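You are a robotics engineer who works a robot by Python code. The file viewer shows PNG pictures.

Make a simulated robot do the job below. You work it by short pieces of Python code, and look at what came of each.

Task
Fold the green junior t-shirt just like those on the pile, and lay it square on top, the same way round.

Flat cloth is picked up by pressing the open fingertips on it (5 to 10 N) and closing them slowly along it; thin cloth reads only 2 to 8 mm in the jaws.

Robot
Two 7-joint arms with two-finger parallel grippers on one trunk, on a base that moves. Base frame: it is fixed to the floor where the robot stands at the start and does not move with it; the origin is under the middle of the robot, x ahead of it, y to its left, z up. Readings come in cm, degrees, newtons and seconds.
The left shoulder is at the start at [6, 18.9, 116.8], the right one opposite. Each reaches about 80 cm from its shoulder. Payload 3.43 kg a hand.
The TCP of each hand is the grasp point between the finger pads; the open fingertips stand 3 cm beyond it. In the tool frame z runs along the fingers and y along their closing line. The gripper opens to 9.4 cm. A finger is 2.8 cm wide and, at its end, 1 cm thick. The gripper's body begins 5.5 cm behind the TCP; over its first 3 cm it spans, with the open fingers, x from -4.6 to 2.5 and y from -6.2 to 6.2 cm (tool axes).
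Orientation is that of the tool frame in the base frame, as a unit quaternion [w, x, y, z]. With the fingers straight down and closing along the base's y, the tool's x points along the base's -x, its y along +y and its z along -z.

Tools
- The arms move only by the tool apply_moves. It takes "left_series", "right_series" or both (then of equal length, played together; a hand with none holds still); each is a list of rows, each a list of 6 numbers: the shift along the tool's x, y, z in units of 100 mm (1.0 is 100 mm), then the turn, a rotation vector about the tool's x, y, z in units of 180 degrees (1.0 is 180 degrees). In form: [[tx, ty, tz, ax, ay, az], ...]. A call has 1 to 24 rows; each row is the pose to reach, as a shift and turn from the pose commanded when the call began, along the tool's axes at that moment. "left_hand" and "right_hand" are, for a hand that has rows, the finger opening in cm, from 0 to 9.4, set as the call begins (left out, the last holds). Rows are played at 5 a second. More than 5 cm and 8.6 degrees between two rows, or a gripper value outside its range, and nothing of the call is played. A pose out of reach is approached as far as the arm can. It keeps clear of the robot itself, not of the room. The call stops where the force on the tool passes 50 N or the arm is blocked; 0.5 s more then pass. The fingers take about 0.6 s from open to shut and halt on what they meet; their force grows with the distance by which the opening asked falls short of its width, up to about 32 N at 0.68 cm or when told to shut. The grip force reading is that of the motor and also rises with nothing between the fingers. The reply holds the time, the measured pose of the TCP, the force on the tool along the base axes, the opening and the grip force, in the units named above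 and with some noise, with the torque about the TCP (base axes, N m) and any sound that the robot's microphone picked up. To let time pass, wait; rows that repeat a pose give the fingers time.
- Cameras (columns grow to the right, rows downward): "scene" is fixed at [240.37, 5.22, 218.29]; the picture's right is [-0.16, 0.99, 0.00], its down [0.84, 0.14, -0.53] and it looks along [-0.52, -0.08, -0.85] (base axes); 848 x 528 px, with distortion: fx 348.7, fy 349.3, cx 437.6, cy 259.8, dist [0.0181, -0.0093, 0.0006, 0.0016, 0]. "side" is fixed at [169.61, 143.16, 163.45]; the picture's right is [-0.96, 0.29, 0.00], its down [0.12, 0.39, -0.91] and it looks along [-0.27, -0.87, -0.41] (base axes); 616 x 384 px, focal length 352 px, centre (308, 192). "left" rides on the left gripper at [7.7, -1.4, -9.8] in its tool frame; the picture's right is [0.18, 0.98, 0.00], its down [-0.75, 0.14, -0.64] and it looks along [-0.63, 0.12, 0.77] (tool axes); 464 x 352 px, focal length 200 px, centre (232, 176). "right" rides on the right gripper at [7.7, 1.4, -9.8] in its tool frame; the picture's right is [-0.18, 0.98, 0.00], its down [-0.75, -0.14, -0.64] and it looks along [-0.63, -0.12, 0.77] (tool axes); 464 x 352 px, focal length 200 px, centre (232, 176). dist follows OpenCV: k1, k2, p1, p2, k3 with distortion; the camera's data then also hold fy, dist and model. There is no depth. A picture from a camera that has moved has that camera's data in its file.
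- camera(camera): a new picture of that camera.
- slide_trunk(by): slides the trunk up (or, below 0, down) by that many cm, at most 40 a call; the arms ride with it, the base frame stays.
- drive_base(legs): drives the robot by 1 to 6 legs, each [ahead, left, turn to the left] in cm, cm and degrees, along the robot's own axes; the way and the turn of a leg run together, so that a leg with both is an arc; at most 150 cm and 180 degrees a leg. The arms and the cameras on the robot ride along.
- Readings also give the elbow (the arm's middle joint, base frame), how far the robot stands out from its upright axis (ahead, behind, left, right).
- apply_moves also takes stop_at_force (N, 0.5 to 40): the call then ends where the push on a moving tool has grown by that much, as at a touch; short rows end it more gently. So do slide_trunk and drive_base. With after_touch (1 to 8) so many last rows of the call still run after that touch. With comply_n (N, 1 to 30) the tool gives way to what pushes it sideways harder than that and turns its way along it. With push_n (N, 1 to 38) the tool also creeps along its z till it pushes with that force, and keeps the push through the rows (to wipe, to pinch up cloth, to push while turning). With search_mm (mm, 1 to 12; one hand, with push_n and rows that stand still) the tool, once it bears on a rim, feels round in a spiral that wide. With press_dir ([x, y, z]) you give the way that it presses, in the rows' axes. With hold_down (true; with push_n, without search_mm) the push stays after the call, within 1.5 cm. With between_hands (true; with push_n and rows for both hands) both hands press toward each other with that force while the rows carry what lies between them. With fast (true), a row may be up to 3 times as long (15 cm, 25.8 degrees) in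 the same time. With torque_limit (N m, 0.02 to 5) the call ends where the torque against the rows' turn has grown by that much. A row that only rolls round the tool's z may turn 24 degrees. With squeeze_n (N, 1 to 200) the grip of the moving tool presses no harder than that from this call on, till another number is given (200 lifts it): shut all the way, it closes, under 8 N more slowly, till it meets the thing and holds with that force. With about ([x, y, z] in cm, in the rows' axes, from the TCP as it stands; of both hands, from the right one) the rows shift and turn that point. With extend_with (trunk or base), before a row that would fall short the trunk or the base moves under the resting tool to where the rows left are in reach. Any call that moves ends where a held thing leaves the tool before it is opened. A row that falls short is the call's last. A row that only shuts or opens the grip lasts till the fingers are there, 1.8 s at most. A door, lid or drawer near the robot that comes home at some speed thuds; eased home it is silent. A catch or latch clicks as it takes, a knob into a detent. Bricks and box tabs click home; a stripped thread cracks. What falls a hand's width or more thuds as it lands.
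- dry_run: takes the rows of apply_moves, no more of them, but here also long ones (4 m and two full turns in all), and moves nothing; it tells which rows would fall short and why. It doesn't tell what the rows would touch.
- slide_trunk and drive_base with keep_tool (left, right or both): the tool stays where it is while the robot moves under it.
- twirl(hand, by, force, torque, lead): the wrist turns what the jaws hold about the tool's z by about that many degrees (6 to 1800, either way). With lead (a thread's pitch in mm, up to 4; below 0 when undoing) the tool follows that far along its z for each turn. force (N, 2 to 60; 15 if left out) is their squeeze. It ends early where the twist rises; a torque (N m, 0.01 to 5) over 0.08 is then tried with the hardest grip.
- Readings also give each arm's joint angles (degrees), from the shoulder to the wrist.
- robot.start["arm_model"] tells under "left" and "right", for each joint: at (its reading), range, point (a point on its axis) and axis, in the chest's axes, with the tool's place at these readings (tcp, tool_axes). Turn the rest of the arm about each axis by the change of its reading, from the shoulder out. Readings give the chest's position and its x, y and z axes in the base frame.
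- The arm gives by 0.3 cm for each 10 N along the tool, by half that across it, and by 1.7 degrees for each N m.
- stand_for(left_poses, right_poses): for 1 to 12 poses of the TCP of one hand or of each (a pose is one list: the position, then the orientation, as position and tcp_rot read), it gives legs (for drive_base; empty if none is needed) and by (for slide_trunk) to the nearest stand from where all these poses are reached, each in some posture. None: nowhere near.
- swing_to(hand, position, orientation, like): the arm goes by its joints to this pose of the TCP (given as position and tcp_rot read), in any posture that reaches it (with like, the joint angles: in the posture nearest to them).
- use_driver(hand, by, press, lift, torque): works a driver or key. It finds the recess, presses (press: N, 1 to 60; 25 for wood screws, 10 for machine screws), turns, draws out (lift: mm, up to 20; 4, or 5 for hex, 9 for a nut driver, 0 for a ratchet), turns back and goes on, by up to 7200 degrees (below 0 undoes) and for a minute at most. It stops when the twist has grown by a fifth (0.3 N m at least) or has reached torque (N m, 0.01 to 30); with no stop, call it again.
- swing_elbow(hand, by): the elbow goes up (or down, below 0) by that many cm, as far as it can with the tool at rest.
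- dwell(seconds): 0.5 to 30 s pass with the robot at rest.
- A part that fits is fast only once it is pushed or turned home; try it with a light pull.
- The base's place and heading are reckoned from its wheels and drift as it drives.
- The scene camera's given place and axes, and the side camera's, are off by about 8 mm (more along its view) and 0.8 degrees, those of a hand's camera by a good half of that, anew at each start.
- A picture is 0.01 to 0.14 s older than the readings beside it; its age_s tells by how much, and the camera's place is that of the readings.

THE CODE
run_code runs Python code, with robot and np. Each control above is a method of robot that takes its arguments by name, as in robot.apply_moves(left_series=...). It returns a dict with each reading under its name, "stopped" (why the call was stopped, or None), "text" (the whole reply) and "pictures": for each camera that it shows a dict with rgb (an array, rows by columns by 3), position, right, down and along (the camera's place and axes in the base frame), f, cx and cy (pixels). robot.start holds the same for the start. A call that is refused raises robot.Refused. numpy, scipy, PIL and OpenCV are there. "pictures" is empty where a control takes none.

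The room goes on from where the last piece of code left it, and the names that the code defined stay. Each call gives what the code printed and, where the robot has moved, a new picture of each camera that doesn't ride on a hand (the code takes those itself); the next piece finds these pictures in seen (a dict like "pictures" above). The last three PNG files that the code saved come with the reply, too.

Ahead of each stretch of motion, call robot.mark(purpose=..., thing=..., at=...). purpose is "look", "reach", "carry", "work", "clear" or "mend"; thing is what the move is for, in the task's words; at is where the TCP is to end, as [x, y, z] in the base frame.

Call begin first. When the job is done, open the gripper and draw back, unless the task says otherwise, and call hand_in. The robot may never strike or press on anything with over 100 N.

Request:
begin()

```text
The code runs in /workdir/runs/start0.
time_s: 0.0
left_position: [28.88, 38.02, 113.15]
left_tcp_rot: [0.002, 0.002, 1.0, 0.001]
left_ft_force: [0.0, 0.0, 0.0]
left_wrist_torque: [0.0, 0.0, 0.0]
left_width: 9.39
left_finger_force: 0.2
left_joint angles: [39.9, 9.1, -7.3, 127.5, 0.1, 50.4, -40.1]
left_elbow: [11.01, 23.01, 148.21]
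right_position: [28.14, 5.1, 114.83]
right_tcp_rot: [0.002, -0.001, 1.0, 0.003]
right_ft_force: [0.0, 0.0, 0.0]
right_wrist_torque: [0.0, 0.0, 0.0]
right_width: 9.39
right_finger_force: 0.2
right_joint angles: [-47.2, 10.3, -4.0, 118.1, 0.1, 55.1, 47.0]
right_elbow: [11.51, -13.0, 147.79]
trunk travel left (down, up): [-74.0, 25.0]
robot x, y, heading: [-0.23, 0.0, 0.1]
stands out: [34.0, 23.0, 44.0, 28.0]
chest position: [0.08, 0.12, 116.73]
chest axes: [[1.0, 0.0, -0.0006], [0.0, 1.0, -0.001], [0.0006, 0.001, 1.0]]
at 0 s; pictures: scene, side
```

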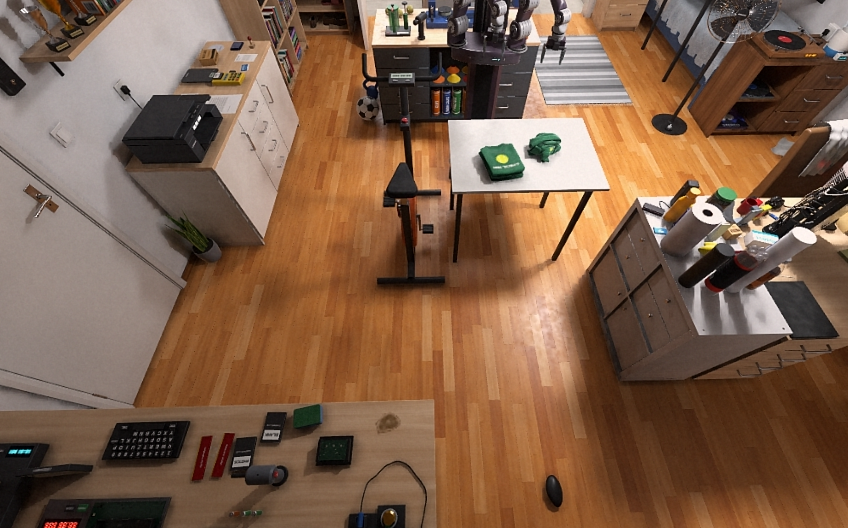

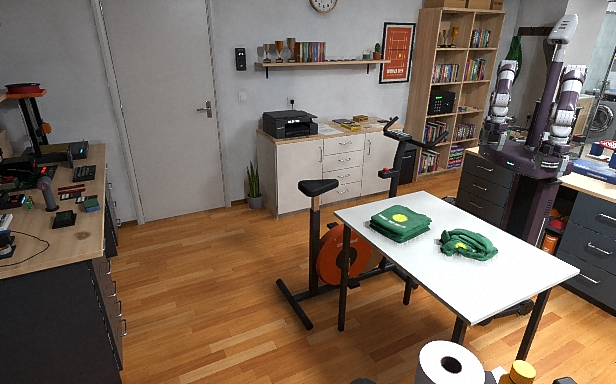

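```python
from PIL import Image
import cv2, os
print(robot.start.keys())
for k,v in robot.start['pictures'].items(): print(k,{a:b for a,b in v.items() if a!='rgb'})
P=robot.start['pictures']
def crop(p,box,s,name):
    im=Image.fromarray(p['rgb']).crop(box); im=im.resize((int(im.width*s),int(im.height*s)),Image.LANCZOS); im.save(name)
crop(P['scene'],(430,100,630,210),6,'a.png')
crop(P['side'],(320,180,600,330),4,'b.png')
L=robot.camera(camera='left'); R=robot.camera(camera='right')
print(L.keys()); print(L['text'])
Image.fromarray(np.hstack([L['pictures']['left']['rgb'],R['pictures']['right']['rgb']])).resize((1856,704),Image.LANCZOS).save('c.png')
print(robot.start['arm_model'])
```

```text
dict_keys(['stopped', 'text', 'time_s', 'left_position', 'left_tcp_rot', 'left_ft_force', 'left_wrist_torque', 'left_width', 'left_finger_force', 'left_joint angles', 'left_elbow', 'right_position', 'right_tcp_rot', 'right_ft_force', 'right_wrist_torque', 'right_width', 'right_finger_force', 'right_joint angles', 'right_elbow', 'trunk travel left (down, up)', 'robot x, y, heading', 'stands out', 'chest position', 'chest axes', 'pictures', 'arm_model'])
scene {'position': array([240.37,   5.22, 218.29]), 'right': array([-0.1596,  0.9872,  0.    ]), 'down': array([ 0.8366,  0.1353, -0.5308]), 'along': array([-0.524 , -0.0847, -0.8475]), 'f': 348.7, 'cx': 437.6, 'cy': 259.8, 'fy': 349.3, 'dist': array([ 0.0181, -0.0093,  0.0006,  0.0016,  0.    ]), 'model': 'radial', 'age_s': 0.09}
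right {'position': array([ 20.28,   6.44, 124.59]), 'right': array([0.1812, 0.9834, 0.0075]), 'down': array([ 0.7523, -0.1436,  0.643 ]), 'along': array([ 0.6334, -0.1109, -0.7659]), 'f': 200.5, 'cx': 232.0, 'cy': 176.0, 'age_s': 0.068}
left {'position': array([ 21.17,  36.52, 122.87]), 'right': array([-0.1828,  0.9832,  0.0013]), 'down': array([0.7524, 0.139 , 0.6439]), 'along': array([ 0.6328,  0.1187, -0.7652]), 'f': 200.5, 'cx': 232.0, 'cy': 176.0, 'age_s': 0.072}
side {'position': array([169.61, 143.16, 163.45]), 'right': array([-0.9569,  0.2903,  0.    ]), 'down': array([ 0.1187,  0.3912, -0.9126]), 'along': array([-0.265 , -0.8733, -0.4088]), 'f': 351.5, 'cx': 308.0, 'cy': 192.0, 'age_s': 0.078}
dict_keys(['stopped', 'text', 'taken', 'pictures'])
taken
{'left': {'at': [39.86, 9.13, -7.33, 127.52, 0.05, 50.42, -40.07], 'range': [[-129.0, 129.0], [-18.0, 155.0], [-26.0, 95.0], [2.0, 147.0], [-164.0, 164.0], [-115.0, 55.0], [-172.0, 172.0]], 'point': [[5.94, 18.77, -9.94], [5.93, 18.76, 0.06], [7.86, 20.36, 15.74], [10.89, 22.88, 31.5], [17.72, 28.59, 28.71], [28.65, 37.72, 17.07], [28.68, 37.74, 10.08]], 'axis': [[-0.0006, -0.001, 1.0], [-0.6409, 0.7676, 0.0004], [-0.6409, 0.7676, 0.0004], [-0.6409, 0.7676, 0.0004], [-0.5942, -0.4965, 0.6328], [-0.6413, 0.7673, -0.0003], [-0.0046, -0.0035, 1.0]], 'slides': [False, False, False, False, False, False, False], 'tcp': [28.74, 37.79, -3.42], 'tool_axes': [[-1.0, 0.0031, -0.0046], [0.0031, 1.0, 0.0035], [0.0046, 0.0035, -1.0]]}, 'right': {'at': [-47.17, 10.33, -4.05, 118.07, 0.13, 55.12, 47.02], 'range': [[-129.0, 129.0], [-18.0, 155.0], [-26.0, 95.0], [2.0, 147.0], [-164.0, 164.0], [-115.0, 55.0], [-172.0, 172.0]], 'point': [[5.94, -18.99, -9.98], [5.93, -19.0, 0.02], [7.86, -16.93, 15.65], [11.37, -13.14, 31.05], [17.56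, -6.47, 29.04], [27.89, 4.68, 18.68], [27.93, 4.74, 11.68]], 'axis': [[0.0006, 0.001, -1.0], [-0.7333, 0.6799, 0.0003], [-0.7333, 0.6799, 0.0003], [-0.7333, 0.6799, 0.0003], [0.5616, 0.606, -0.5633], [-0.7325, 0.6808, 0.0022], [0.0055, 0.0091, -0.9999]], 'slides': [False, False, False, False, False, False, False], 'tcp': [28.01, 4.87, -1.82], 'tool_axes': [[-1.0, -0.0012, -0.0055], [-0.0012, 1.0, 0.0091], [0.0055, 0.0091, -0.9999]]}}
at 0 s; pictures: a.png, b.png, c.png
```

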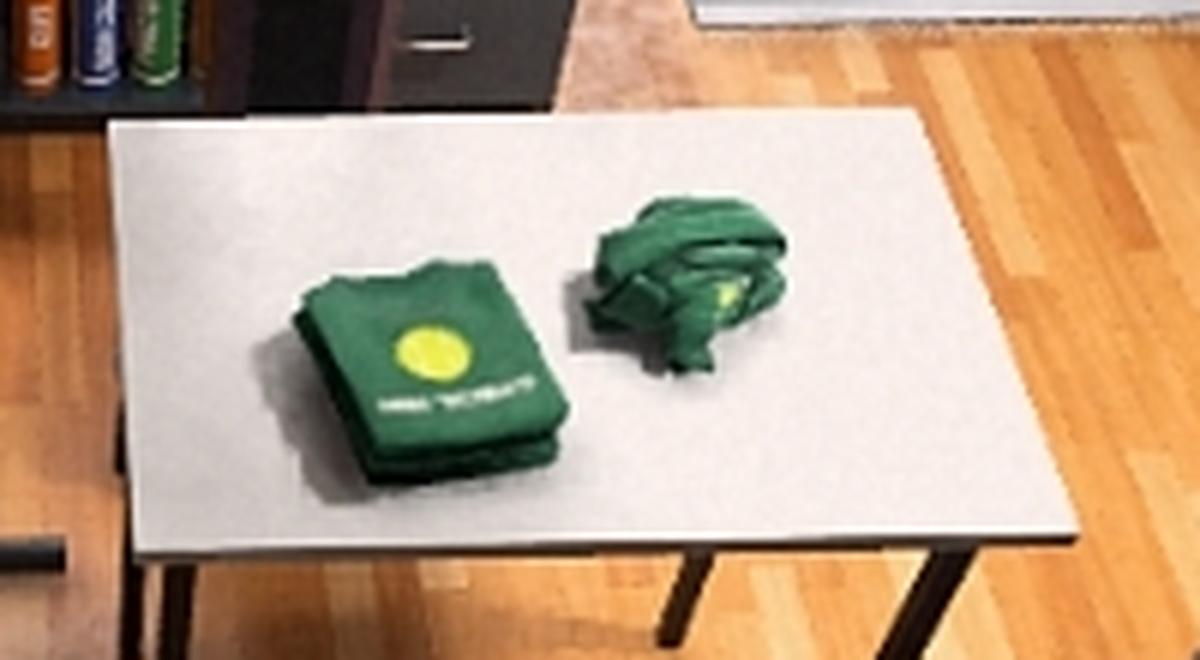

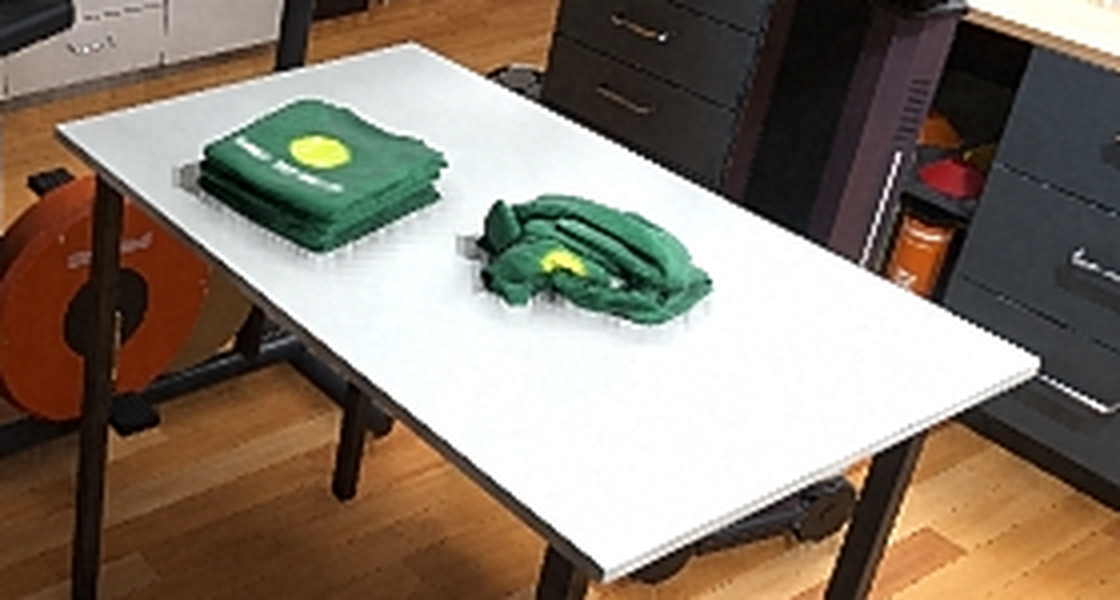

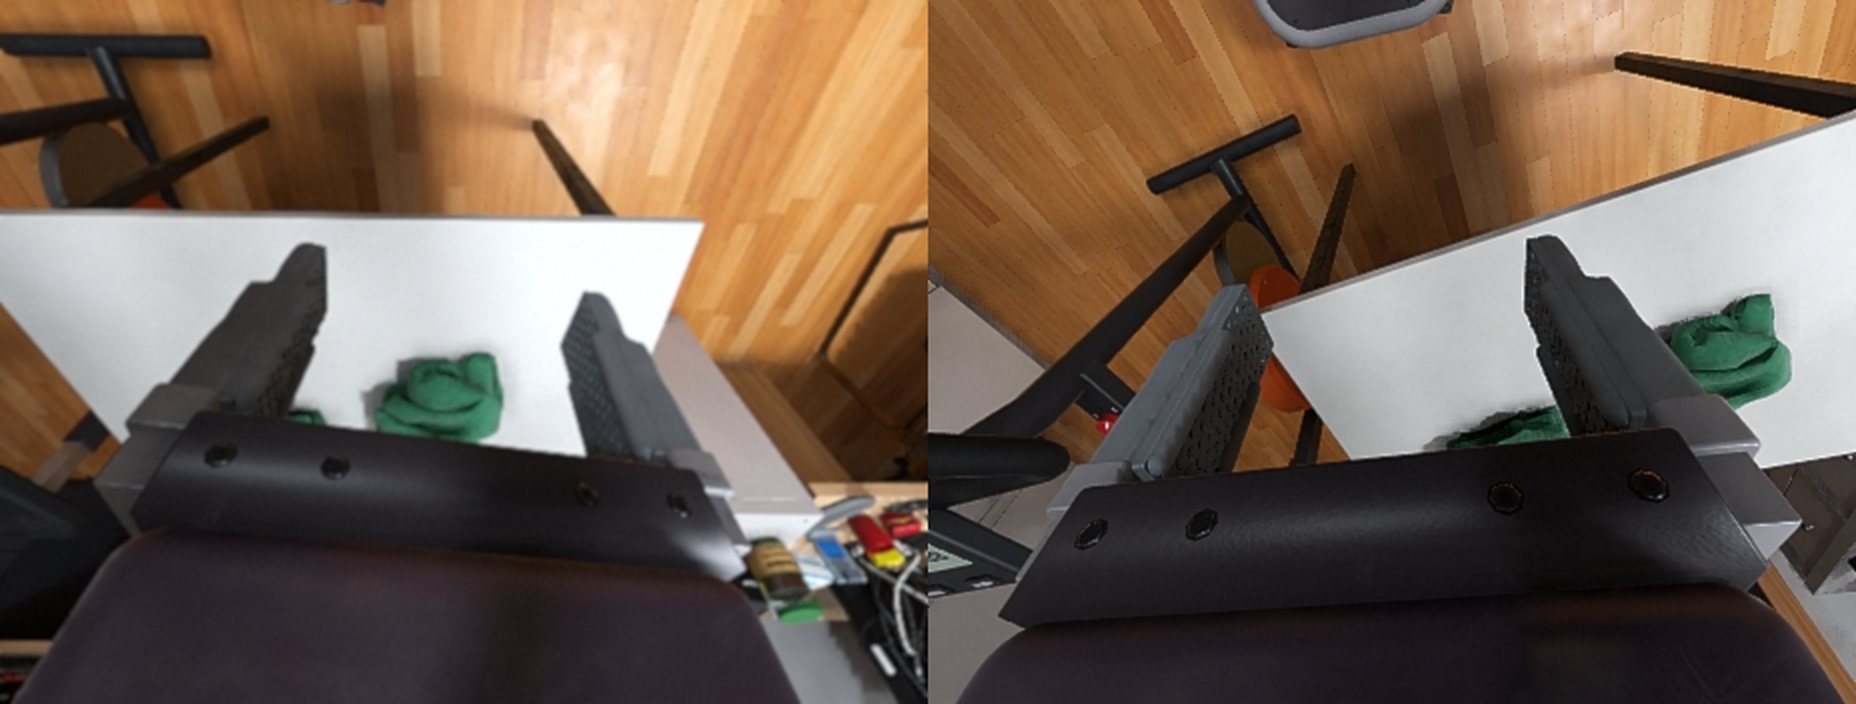

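```python
from scipy.spatial.transform import Rotation as Rot
def ray(p,u,v):
    fy=p.get('fy',p['f'])
    if 'dist' in p and p['dist'] is not None:
        K=np.array([[p['f'],0,p['cx']],[0,fy,p['cy']],[0,0,1]])
        x,y=cv2.undistortPoints(np.array([[[u,v]]],float),K,np.array(p['dist'],float))[0,0]
    else: x=(u-p['cx'])/p['f']; y=(v-p['cy'])/fy
    d=np.array(p['right'])*x+np.array(p['down'])*y+np.array(p['along'])
    return np.array(p['position'],float),d/np.linalg.norm(d)
def onz(p,u,v,z):
    o,d=ray(p,u,v); return o+d*(z-o[2])/d[2]
def tri(obs):
    A=np.zeros((3,3));b=np.zeros(3);rs=[]
    for p,u,v in obs:
        o,d=ray(p,u,v);M=np.eye(3)-np.outer(d,d);A+=M;b+=M@o;rs.append((o,M))
    X=np.linalg.solve(A,b); return X,[round(float(np.linalg.norm(M@(X-o))),2) for o,M in rs]
def proj(p,X):
    X=np.asarray(X,float); d=X-np.array(p['position'])
    z=d@np.array(p['along']); x=d@np.array(p['right'])/z; y=d@np.array(p['down'])/z
    if 'dist' in p and p['dist'] is not None:
        k1,k2,p1,p2,k3=p['dist']; r2=x*x+y*y; f=1+k1*r2+k2*r2*r2+k3*r2**3
        x,y=x*f+2*p1*x*y+p2*(r2+2*x*x), y*f+p1*(r2+2*y*y)+2*p2*x*y
    return np.stack([x*p['f']+p['cx'],y*p.get('fy',p['f'])+p['cy']],-1)
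sc=lambda a,b:(P['scene'],430+a/6-0.5,100+b/6-0.5)
sd=lambda a,b:(P['side'],320+a/4-0.5,180+b/4-0.5)
print('near right',tri([sc(108,120),sd(412,42)]))
print('far right',tri([sc(135,552),sd(57,126)]))
print('far left',tri([sc(1078,535),sd(606,573)]))
print('near left',tri([sc(915,108),sd(1041,361)]))
print('logo',tri([sc(433,352),sd(321,151)]))
print('pile far left top',tri([sc(568,410),sd(328,218)]))
print('pile far right top',tri([sc(377,445),sd(205,150)]))
print('logo2',tri([sc(729,293),sd(563,262)]))
```

```text
near right (array([ 49.89590744, -19.24675914,  79.05445683]), [0.58, 0.58])
far right (array([110.21489391,  -8.00346931,  79.67291278]), [0.59, 0.59])
far left (array([93.87771384, 75.49477076, 77.98566506]), [0.13, 0.13])
near left (array([33.20605073, 64.59912145, 77.77543685]), [0.47, 0.47])
logo (array([86.35850972, 16.17004347, 84.7930128 ]), [0.47, 0.47])
pile far left top (array([92.34805922, 28.66214999, 84.37734229]), [0.07, 0.07])
pile far right top (array([99.25262095, 12.01320837, 84.86545695]), [0.4, 0.4])
logo2 (array([73.6339193 , 43.18058947, 84.00661414]), [0.14, 0.14])
at 0 s; pictures: none, as the robot has not moved
```

```python
def shot(cam,n=1):
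    acc=None
    for i in range(n):
        p=robot.camera(camera=cam)['pictures'][cam]
        acc=p['rgb'].astype(float) if acc is None else acc+p['rgb']
    p=dict(p); p['rgb']=np.clip(acc/n,0,255).round().astype(np.uint8); return p
S0={c:shot(c,6) for c in ['scene','side','left','right']}
def crop(p,box,s,name=None,gamma=1.0):
    a=p['rgb']
    if gamma!=1: a=(255*(a/255.)**gamma).astype(np.uint8)
    im=Image.fromarray(a).crop(box); im=im.resize((int(im.width*s),int(im.height*s)),Image.BICUBIC)
    if name: im.save(name)
    return im
crop(S0['scene'],(470,120,575,190),12,'a.png',0.7)
crop(S0['side'],(360,195,510,270),10,'b.png',0.7)
crop(S0['side'],(420,0,616,384),3,'c.png',0.6)
print(robot.camera(camera='left'))if False else None
```

```text
at 0 s; pictures: a.png, b.png, c.png
```

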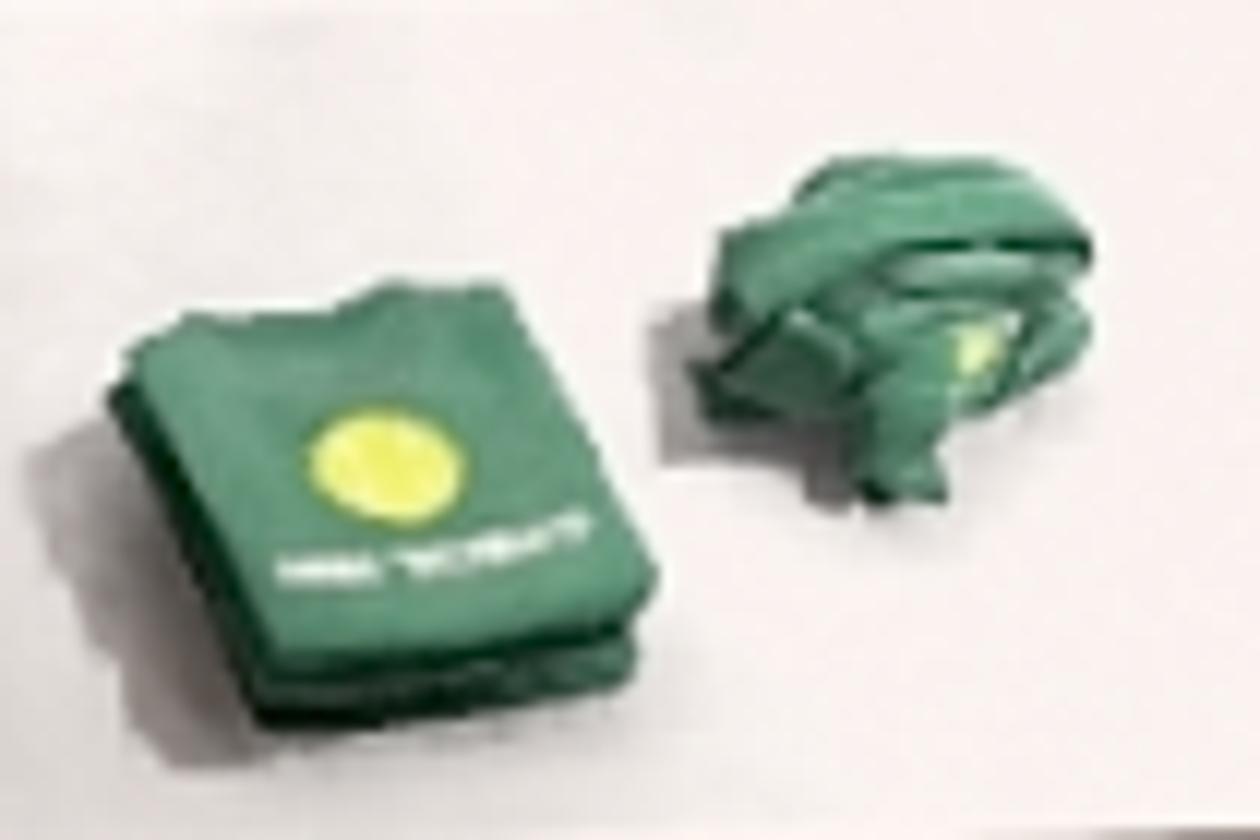

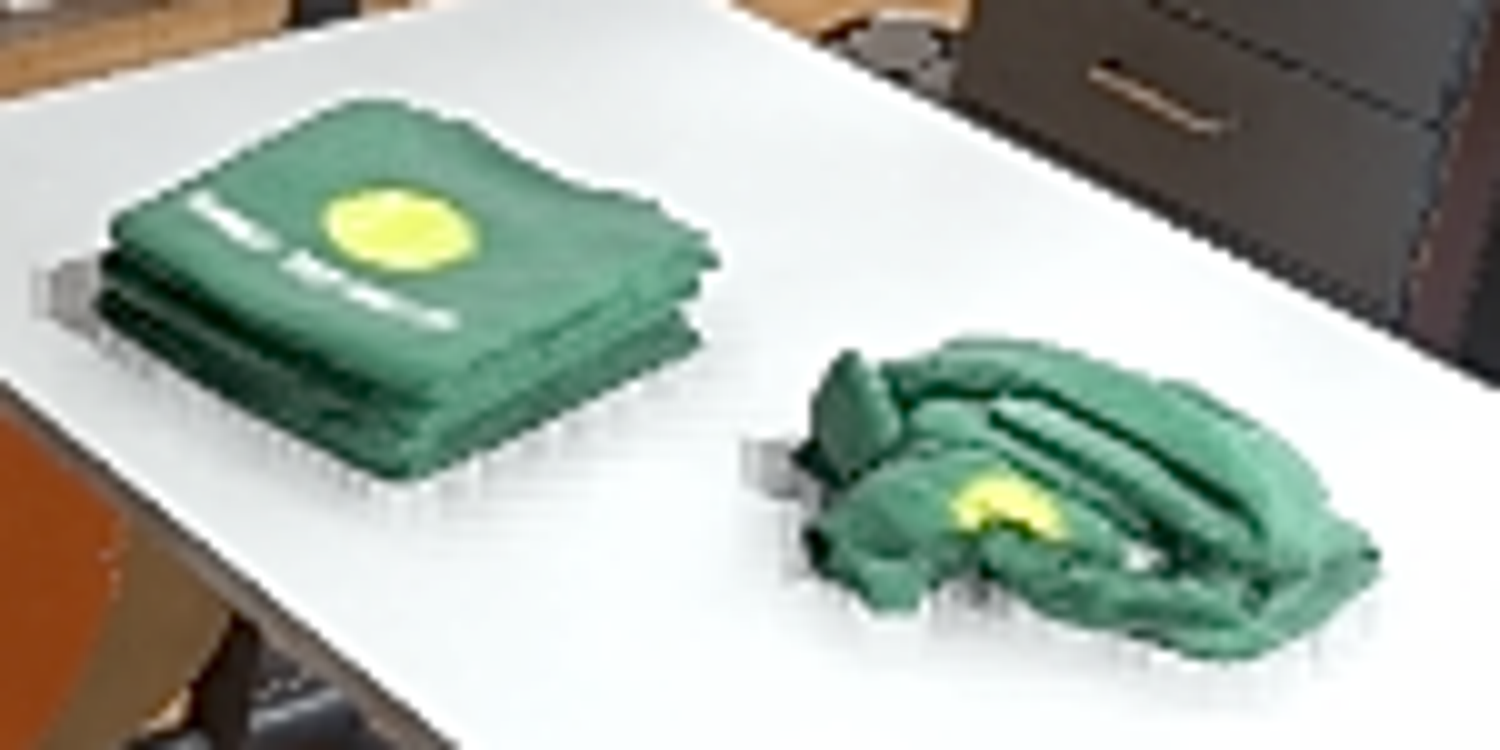

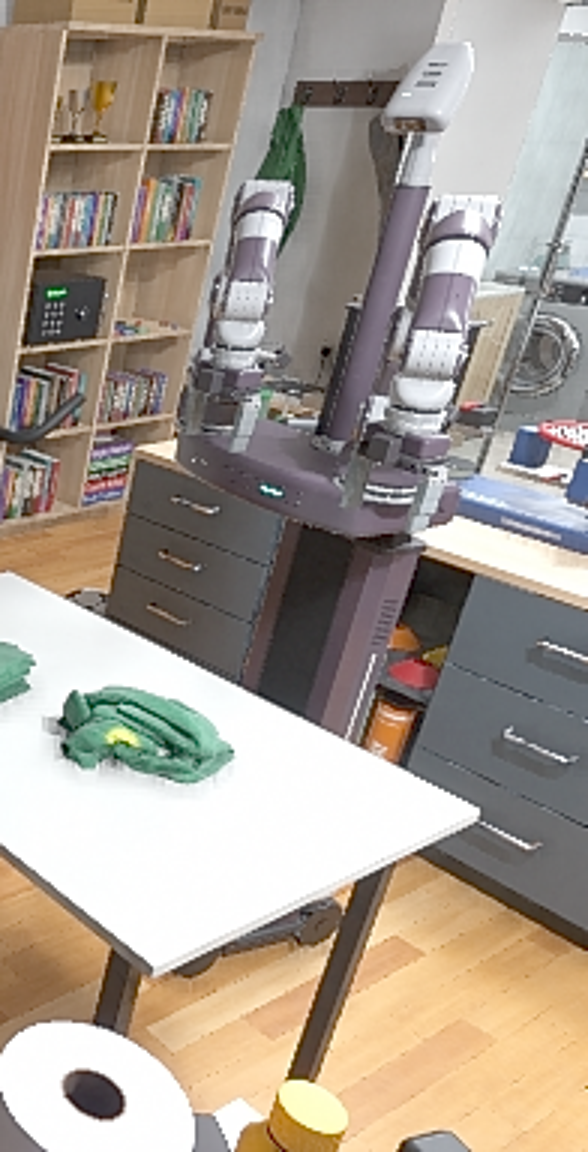

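```python
pl,pr=S0['left'],S0['right']
print('base bumper',[onz(pr,u,v,z).round(1) for (u,v) in [(186,22),(261,3),(165,0)] for z in (10,20)])
print('legs feet L',onz(pl,133,62,0).round(1),onz(pl,268,62,0).round(1),' R',onz(pr,211,83,0).round(1),onz(pr,344,31,0).round(1))
print('legs scene',[onz(S0['scene'],u,v,0).round(1) for u,v in [(456,261),(555,259),(542,207),(452,209)]])
print('table corner L',onz(pl,351,110.5,78.5),' R',onz(pr,166,156,78.5))
print('edge L',[onz(pl,u,v,78.5).round(1) for u,v in [(0,105),(200,108)]],' R',[onz(pr,u,v,78.5).round(1) for u,v in [(300,113),(463,58)]])
AM=robot.start['arm_model']
def fk(hand,q,all_=False):
    m=AM[hand]; R=np.eye(3); t=np.zeros(3); pts=[]; axs=[]
    for i in range(7):
        p=np.array(m['point'][i]); a=np.array(m['axis'][i]); a=a/np.linalg.norm(a)
        pts.append(R@p+t); axs.append(R@a)
        Ri=Rot.from_rotvec(a*np.radians(q[i]-m['at'][i])).as_matrix()
        t=R@(p-Ri@p)+t; R=R@Ri
    T=np.array(m['tool_axes']).T
    if all_: return R@np.array(m['tcp'])+t, R@T, np.array(pts), np.array(axs)
    return R@np.array(m['tcp'])+t, R@T
print(fk('left',AM['left']['at']))
q=np.array(robot.start['left_tcp_rot']); print(Rot.from_quat(q[[1,2,3,0]]).as_matrix())
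Image.fromarray((255*(S0['right']['rgb']/255.)**0.7).astype(np.uint8)).resize((1392,1056),Image.BICUBIC).save('a.png')
crop(S0['scene'],(400,0,640,280),4,'b.png',0.6)
```

```text
base bumper [array([ 21.6, -14.1,  10. ]), array([ 21.4, -12.3,  20. ]), array([21.2, 19.9, 10. ]), array([21.1, 18.7, 20. ]), array([ 12.8, -20.5,  10. ]), array([ 13.4, -18.2,  20. ])]
legs feet L [ 53.2 -11.9   0. ] [39.9 60.   0. ]  R [ 51.3 -10.8   0. ] [39.6 61.5  0. ]
legs scene [array([104.3,  -3. ,   0. ]), array([90.9, 68.7, -0. ]), array([41.9, 59.1,  0. ]), array([ 55.5, -12.8,   0. ])]
table corner L [33.84715259 66.41785015 78.5       ]  R [ 47.89002178 -16.82834955  78.5       ]
edge L [array([ 46.9, -11.1,  78.5]), array([39.5, 32.7, 78.5])]  R [array([42.2, 19.2, 78.5]), array([36.5, 51.4, 78.5])]
(array([28.74, 37.79, -3.42]), array([[-1.    ,  0.0031,  0.0046],
       [ 0.0031,  1.    ,  0.0035],
       [-0.0046,  0.0035, -1.    ]]))
[[-0.999984    0.00399596  0.00400396]
 [ 0.00400396  0.99999     0.00199198]
 [-0.00399596  0.00200798 -0.99999   ]]
at 0 s; pictures: a.png, b.png
```

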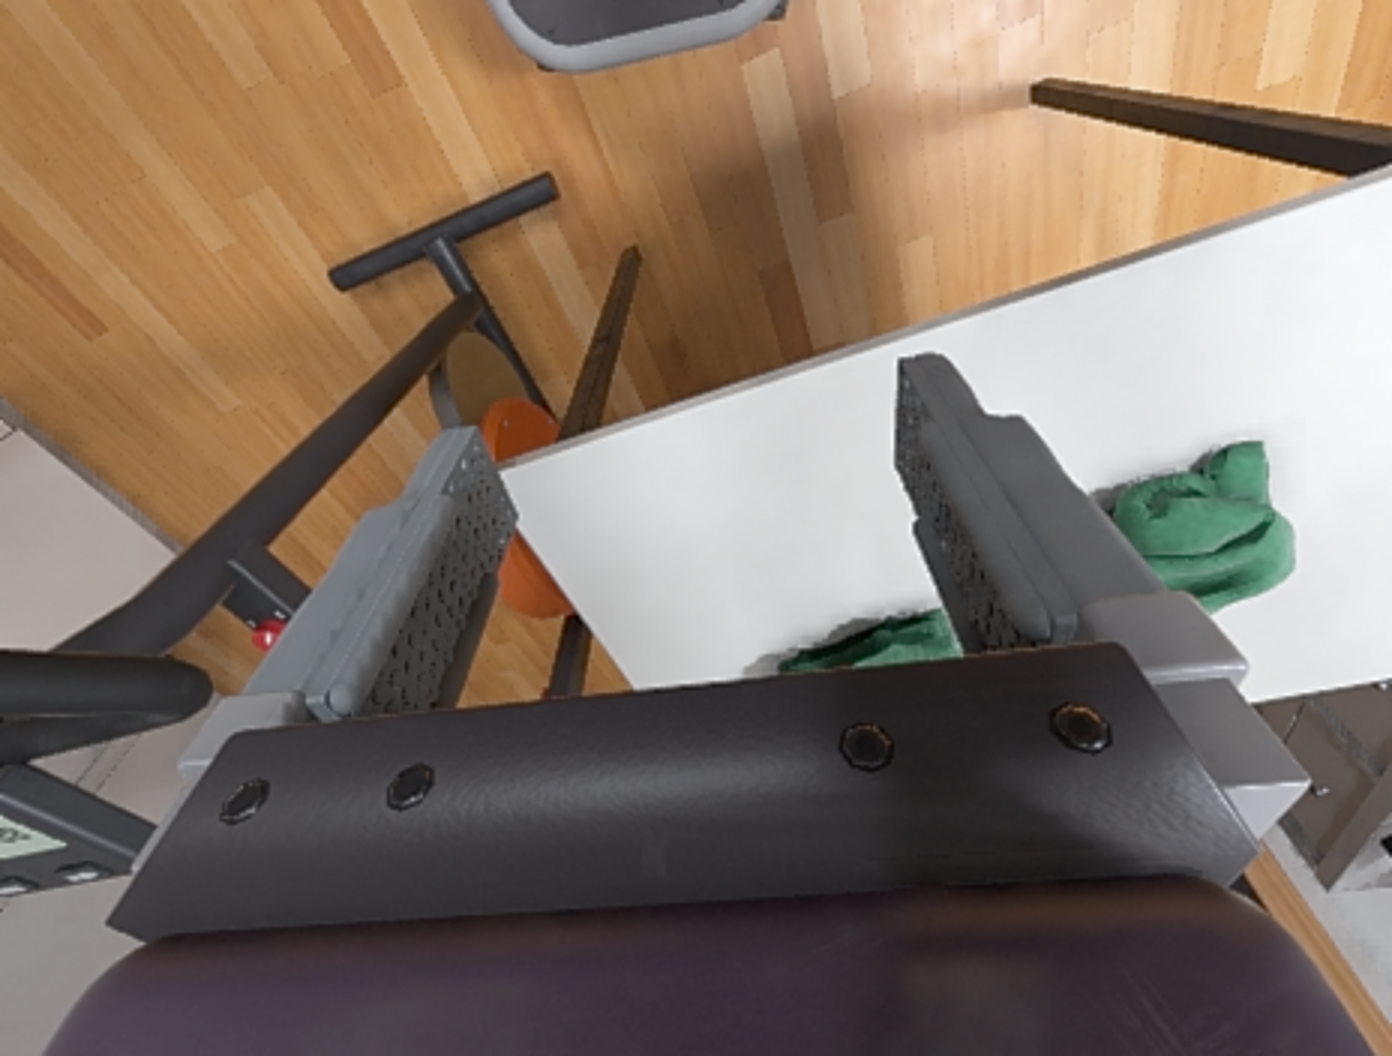

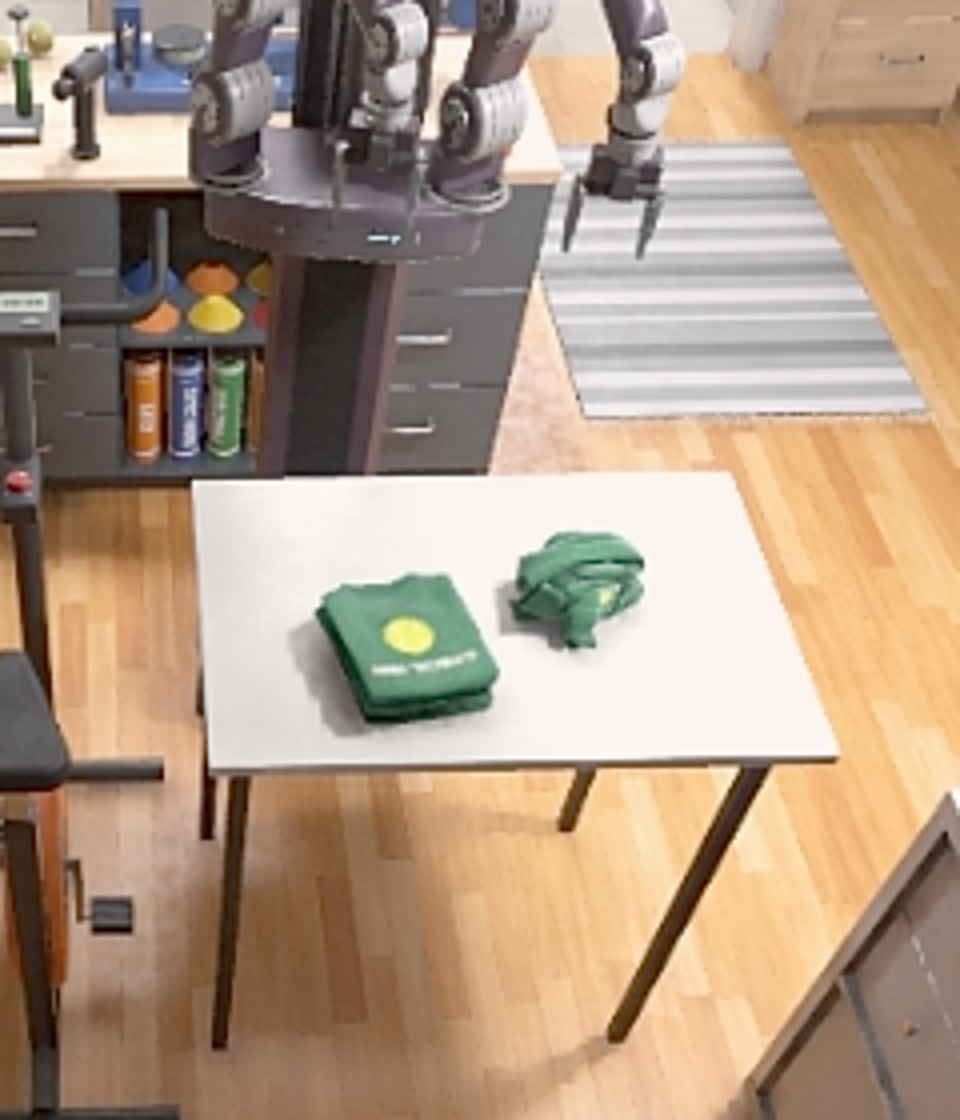

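```python
from scipy.optimize import least_squares
def toolR(yaw=0,tilt=0,tdir=0,roll=0):
    """fingers down; yaw: turn about vertical (deg, base frame, 0 = closing along y, camera toward -x); tilt: fingertips lean toward heading tdir"""
    R0=np.diag([-1.,1.,-1.])
    R=Rot.from_euler('z',yaw,degrees=True).as_matrix()@R0
    d=np.array([np.cos(np.radians(tdir)),np.sin(np.radians(tdir)),0]); ax=np.cross([0,0,-1.],d)
    return Rot.from_rotvec(ax*np.radians(tilt)).as_matrix()@R
def ik(hand,p,R,q0=None):
    m=AM[hand]; lo,hi=np.array(m['range']).T
    q0=np.clip(np.array(m['at'] if q0 is None else q0,float),lo+.1,hi-.1)
    def res(q):
        t,T=fk(hand,q); return np.r_[t-p,20*Rot.from_matrix(T@R.T).as_rotvec(),0.0005*(q-q0)]
    r=least_squares(res,q0,bounds=(lo,hi),max_nfev=60)
    return r.x,np.linalg.norm(r.fun[:6])
for z in (81.5,100,125):
  for tilt in (0,20,40):
    ok=[]
    for x in range(10,82,4):
        q,e=ik('left',np.array([x,19,z-116.7]),toolR(0,tilt,0),[0,50,10,70,0,30,0])
        if e<0.2: ok.append(x)
    print(z,tilt,ok)
# column front
s2=lambda a,b:(S0['scene'],400+a/4-.5,b/4-.5); d2=lambda a,b:(S0['side'],420+a/3-.5,b/3-.5)
print('platform light',tri([s2(381,239),d2(270,490)]))
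print('col',[onz(S0['side'],420+a/3,b/3,z).round(1) for a,b in [(297,535),(345,545)] for z in (92,97)])
print('tips', proj(S0['scene'],[28.88,38.02+5.2,110.15]),proj(S0['scene'],[28.88,38.02-5.2,110.15]), (400+643/4-.5,256/4-.5),(400+568/4-.5,251/4-.5))
```

```text
81.5 0 [10, 14, 18, 22, 26, 30, 34, 38, 42, 46, 50, 54, 58, 62]
81.5 20 [10, 14, 18, 22, 26, 30, 34, 38, 42, 46, 50, 54, 58, 62, 66, 70]
81.5 40 [14, 18, 22, 26, 30, 34, 38, 42, 46, 50, 54, 58, 62, 66, 70, 74]
100 0 [22, 26, 30, 34, 38, 42, 46, 50, 54, 58]
100 20 [26, 30, 34, 38, 42, 46, 50, 54, 58, 62, 66, 70]
100 40 [30, 34, 38, 42, 46, 50, 54, 58, 62, 66, 70, 74, 78]
125 0 []
125 20 [34, 38, 42, 46]
125 40 [34, 38, 42, 46, 50, 54, 58, 62, 66, 70]
platform light (array([ 16.19563298,   4.97177429, 100.53314969]), [0.81, 0.81])
col [array([ 8.1,  6.5, 92. ]), array([19.4, 16. , 97. ]), array([ 3.8, 12.7, 92. ]), array([15.4, 21.8, 97. ])]
tips [563.4240585   58.00017953] [544.79488003  56.50476865] (560.25, 63.5) (541.5, 62.25)
at 0 s; pictures: none, as the robot has not moved
```

```python
robot.mark(purpose='reach',thing='green junior t-shirt',at=[42,67,113])
r=robot.drive_base(legs=[[22.7,22.6,10.3]])
print(r['text'])
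S1={c:shot(c,4) for c in ['scene','side','left','right']}
def hands(S,name='c.png',g=0.75,s=2):
    a=np.hstack([S['left']['rgb'],S['right']['rgb']]); a=(255*(a/255.)**g).astype(np.uint8)
    Image.fromarray(a).resize((int(a.shape[1]*s),int(a.shape[0]*s)),Image.BICUBIC).save(name)
hands(S1)
```

```text
time_s: 2.6
left_position: [42.22, 66.54, 113.11]
left_tcp_rot: [0.001, -0.085, 0.996, 0.0]
left_ft_force: [0.2, -0.3, 0.1]
left_wrist_torque: [0.03, 0.03, 0.01]
left_width: 9.39
left_finger_force: 0.0
left_joint angles: [39.9, 9.2, -7.3, 127.5, 0.1, 50.5, -40.1]
left_elbow: [27.22, 48.59, 148.2]
right_position: [47.22, 34.0, 114.85]
right_tcp_rot: [0.001, -0.088, 0.996, 0.003]
right_ft_force: [0.0, 0.1, 0.0]
right_wrist_torque: [-0.01, -0.01, 0.0]
right_width: 9.39
right_finger_force: 0.0
right_joint angles: [-47.2, 10.4, -4.1, 118.0, 0.1, 55.3, 47.1]
right_elbow: [33.9, 13.2, 147.79]
trunk travel left (down, up): [-74.0, 25.0]
robot x, y, heading: [20.7, 23.92, 9.9]
stands out: [34.0, 26.0, 44.0, 28.0]
chest position: [20.43, 24.2, 116.73]
chest axes: [[0.9848, 0.1738, -0.0012], [-0.1738, 0.9848, -0.0017], [0.0009, 0.0019, 1.0]]
at 3 s; pictures: scene, side, c.png
```

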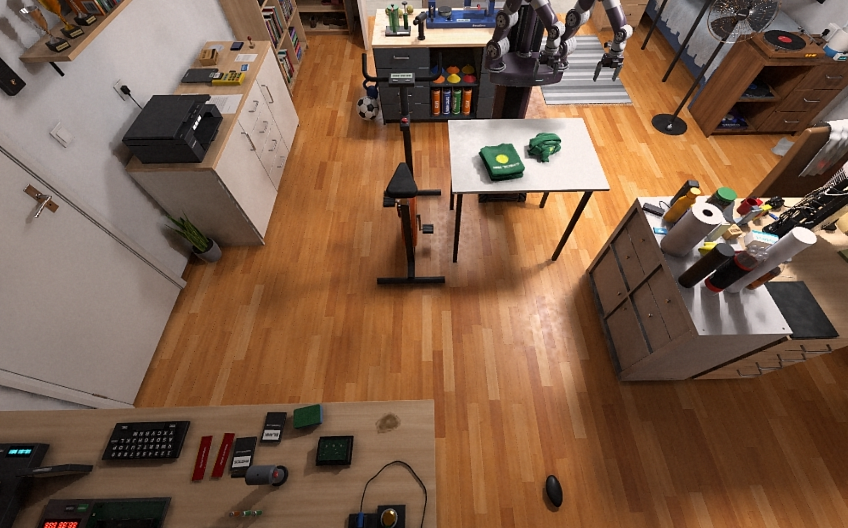

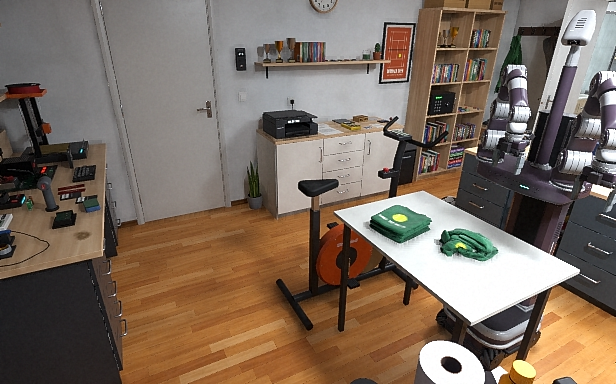

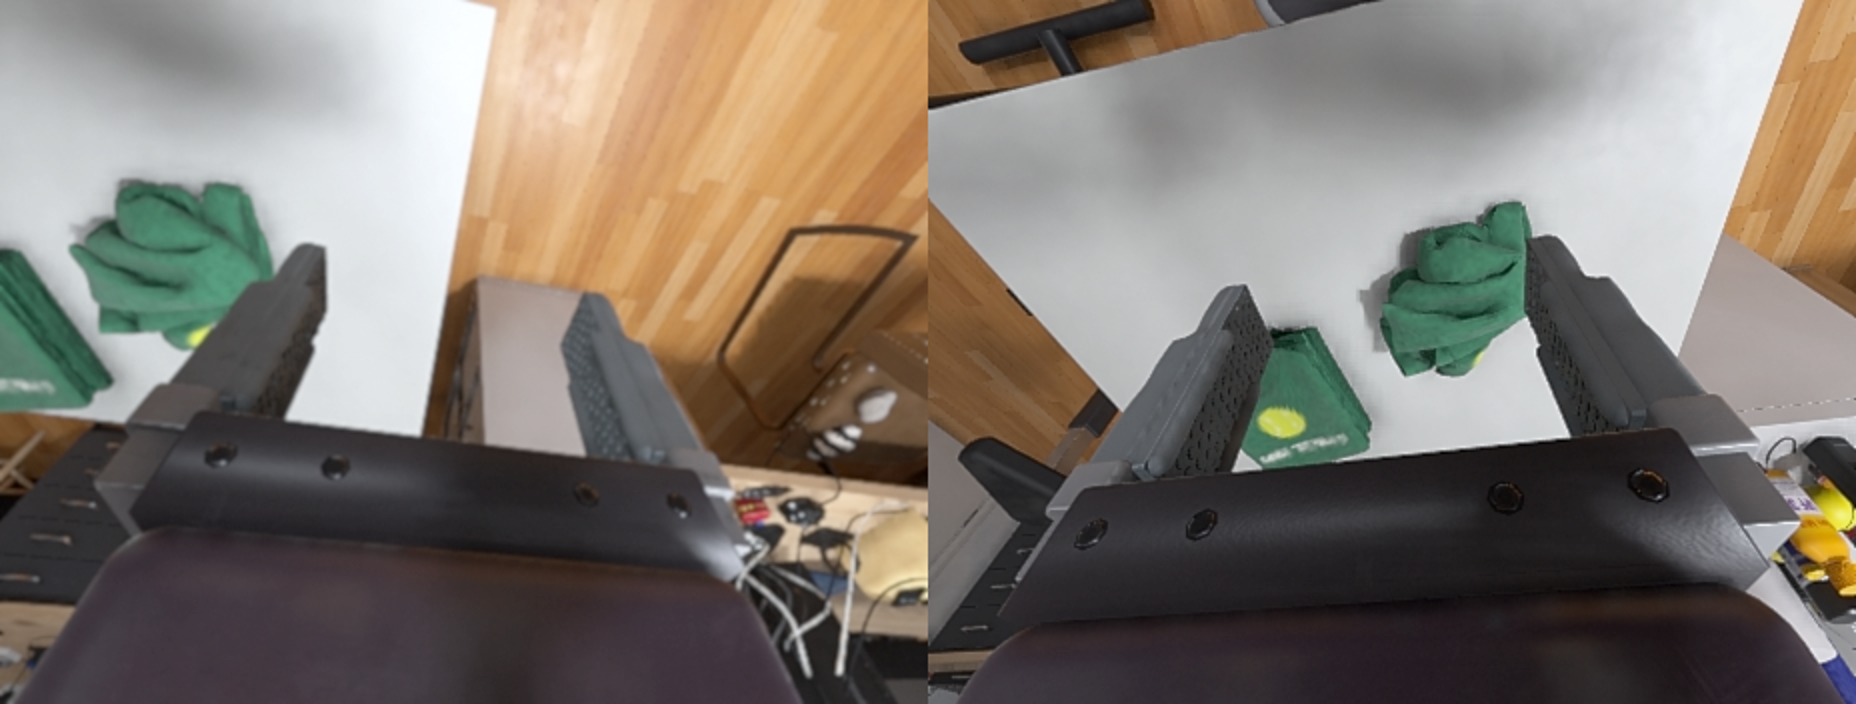

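```python
from scipy.interpolate import PchipInterpolator, CubicSpline
from scipy.spatial.transform import Slerp
ST={'r':r}
def upd(r):
    if 'left_position' in r: ST['r']=r
    return r
def pose(h):
    r=ST['r']; q=np.array(r[h+'_tcp_rot'],float)
    return np.array(r[h+'_position'],float),Rot.from_quat(q[[1,2,3,0]]).as_matrix()
def brief(r):
    print('t',r['time_s'],'stopped:',r['stopped'])
    for h in ('left','right'):
        print(' ',h,r[h+'_position'],'F',r[h+'_ft_force'],'w',r[h+'_width'],'g',r[h+'_finger_force'],'q',r[h+'_joint angles'])
    extra=[l for l in r['text'].split('\n') if not any(l.startswith(k) for k in ('time_s','left_','right_','trunk travel','robot x','stands out','chest'))]
    print('  chest',r['chest position'],extra)
def torows(h,poses):
    p0,R0=pose(h)
    return [list(map(float,np.r_[R0.T@(p-p0)/10,Rot.from_matrix(R0.T@R).as_rotvec()/np.pi])) for p,R in poses]
def ease(n,a=0.3):
    t=np.linspace(0,1,401); v=np.clip(np.minimum(t,1-t)/a,0,1); v=0.12+0.88*np.sin(v*np.pi/2)
    s=np.r_[0,np.cumsum((v[1:]+v[:-1])/2)]; s/=s[-1]
    return np.interp(np.arange(1,n+1)/n,t,s)
def plan(left=None,right=None,speed=4.0,n=None,rot=7.5):
    W={h:[pose(h)]+[(np.array(p,float),R) for p,R in w] for h,w in (('left',left),('right',right)) if w}
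    for h in W:
        for i in range(1,len(W[h])):
            if W[h][i][1] is None: W[h][i]=(W[h][i][0],W[h][i-1][1])
    def seg(w): return np.array([max(np.linalg.norm(b[0]-a[0])/speed,np.degrees(Rot.from_matrix(a[1].T@b[1]).magnitude())/rot,1e-3) for a,b in zip(w[:-1],w[1:])])
    sg={h:seg(W[h]) for h in W}
    if len(W)==2 and len(sg['left'])==len(sg['right']):
        m=np.maximum(sg['left'],sg['right']); sg={h:m for h in W}
    N=n or max(2,int(np.ceil(max(s.sum() for s in sg.values())*1.15)))
    while True:
        out={}; ok=True
        for h in W:
            k=np.r_[0,np.cumsum(sg[h])]; k/=k[-1]; s=np.clip(ease(N),0,1)
            ps=PchipInterpolator(k,np.array([w[0] for w in W[h]]))(s)
            Rs=Slerp(k,Rot.from_matrix(np.array([w[1] for w in W[h]])))(s).as_matrix()
            out[h]=list(zip(ps,Rs)); al=[W[h][0]]+out[h]
            for a,b in zip(al[:-1],al[1:]):
                if np.linalg.norm(b[0]-a[0])>min(4.9,speed*1.2) or np.degrees(Rot.from_matrix(a[1].T@b[1]).magnitude())>8.4: ok=False
        if ok: return out
        N+=1
def go(left=None,right=None,lh=None,rh=None,speed=4.0,n=None,dry=False,quiet=False,**kw):
    out=plan(left,right,speed,n); N=len(next(iter(out.values())))
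    if dry:
        idx=np.unique(np.linspace(0,N-1,min(N,24)).round().astype(int))
        d=robot.dry_run(**{h+'_series':torows(h,[out[h][i] for i in idx]) for h in out}); print(N,'rows:',d['text']); return d
    k=int(np.ceil(N/24)); 
    for ch in np.array_split(np.arange(N),k):
        a={h+'_series':torows(h,[out[h][i] for i in ch]) for h in out}
        if lh is not None and 'left' in out: a['left_hand']=lh
        if rh is not None and 'right' in out: a['right_hand']=rh
        r=upd(robot.apply_moves(**a,**kw))
        if r['stopped']: break
    if not quiet: brief(r)
    return r
TL=([61,47,102],toolR(10,0,10)); TR=([62,8,93],toolR(20,32,20))
go([TL],[TR],dry=True)
```

```text
11 rows: every row is in reach
at 3 s; pictures: scene, side
```

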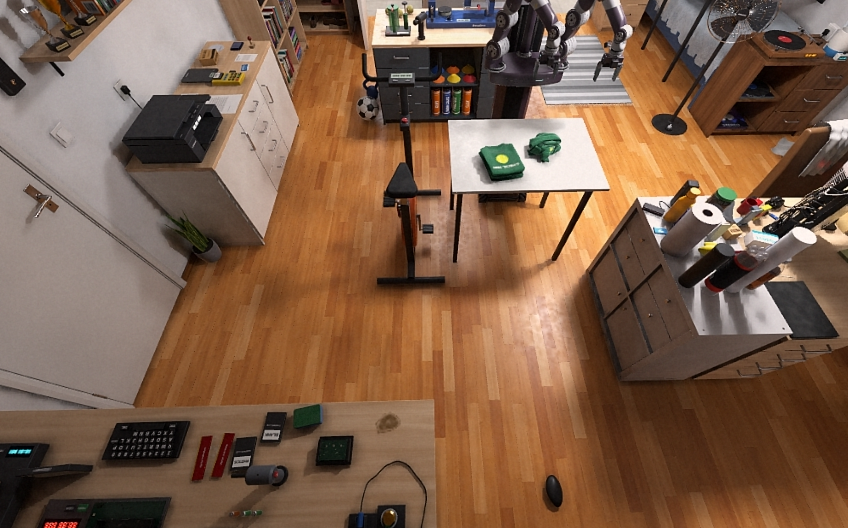

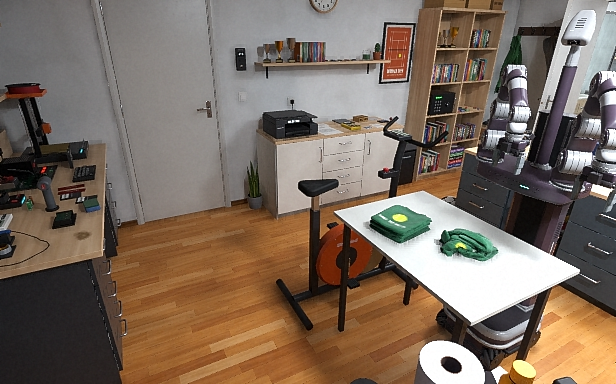

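```python
robot.mark(purpose='reach',thing='green junior t-shirt',at=[61,47,102])
go([TL],[TR])
def allshots(n=4): return {c:shot(c,n) for c in ['scene','side','left','right']}
S2=allshots()
crop(S2['left'],(0,0,464,260),3,'a.png',0.65)
crop(S2['right'],(0,0,464,260),3,'b.png',0.65)
```

```text
t 6.0 stopped: None
  left [60.93, 46.78, 102.08] F [0.1, -0.3, 0.3] w 9.39 g 0.1 q [-5.3, 32.9, -4.6, 115.4, -0.3, 36.3, 5.4]
  right [61.88, 7.77, 93.03] F [-0.1, -0.2, 0.9] w 9.39 g 0.1 q [16.1, -2.2, 64.9, 109.7, -32.6, -25.3, 7.6]
  chest [20.49, 23.97, 116.73] ["left joints allow a turn about the tool's z of: [170.0, -160.0]", "right joints allow a turn about the tool's z of: [170.0, -190.0]"]
at 6 s; pictures: scene, side, a.png, b.png
```

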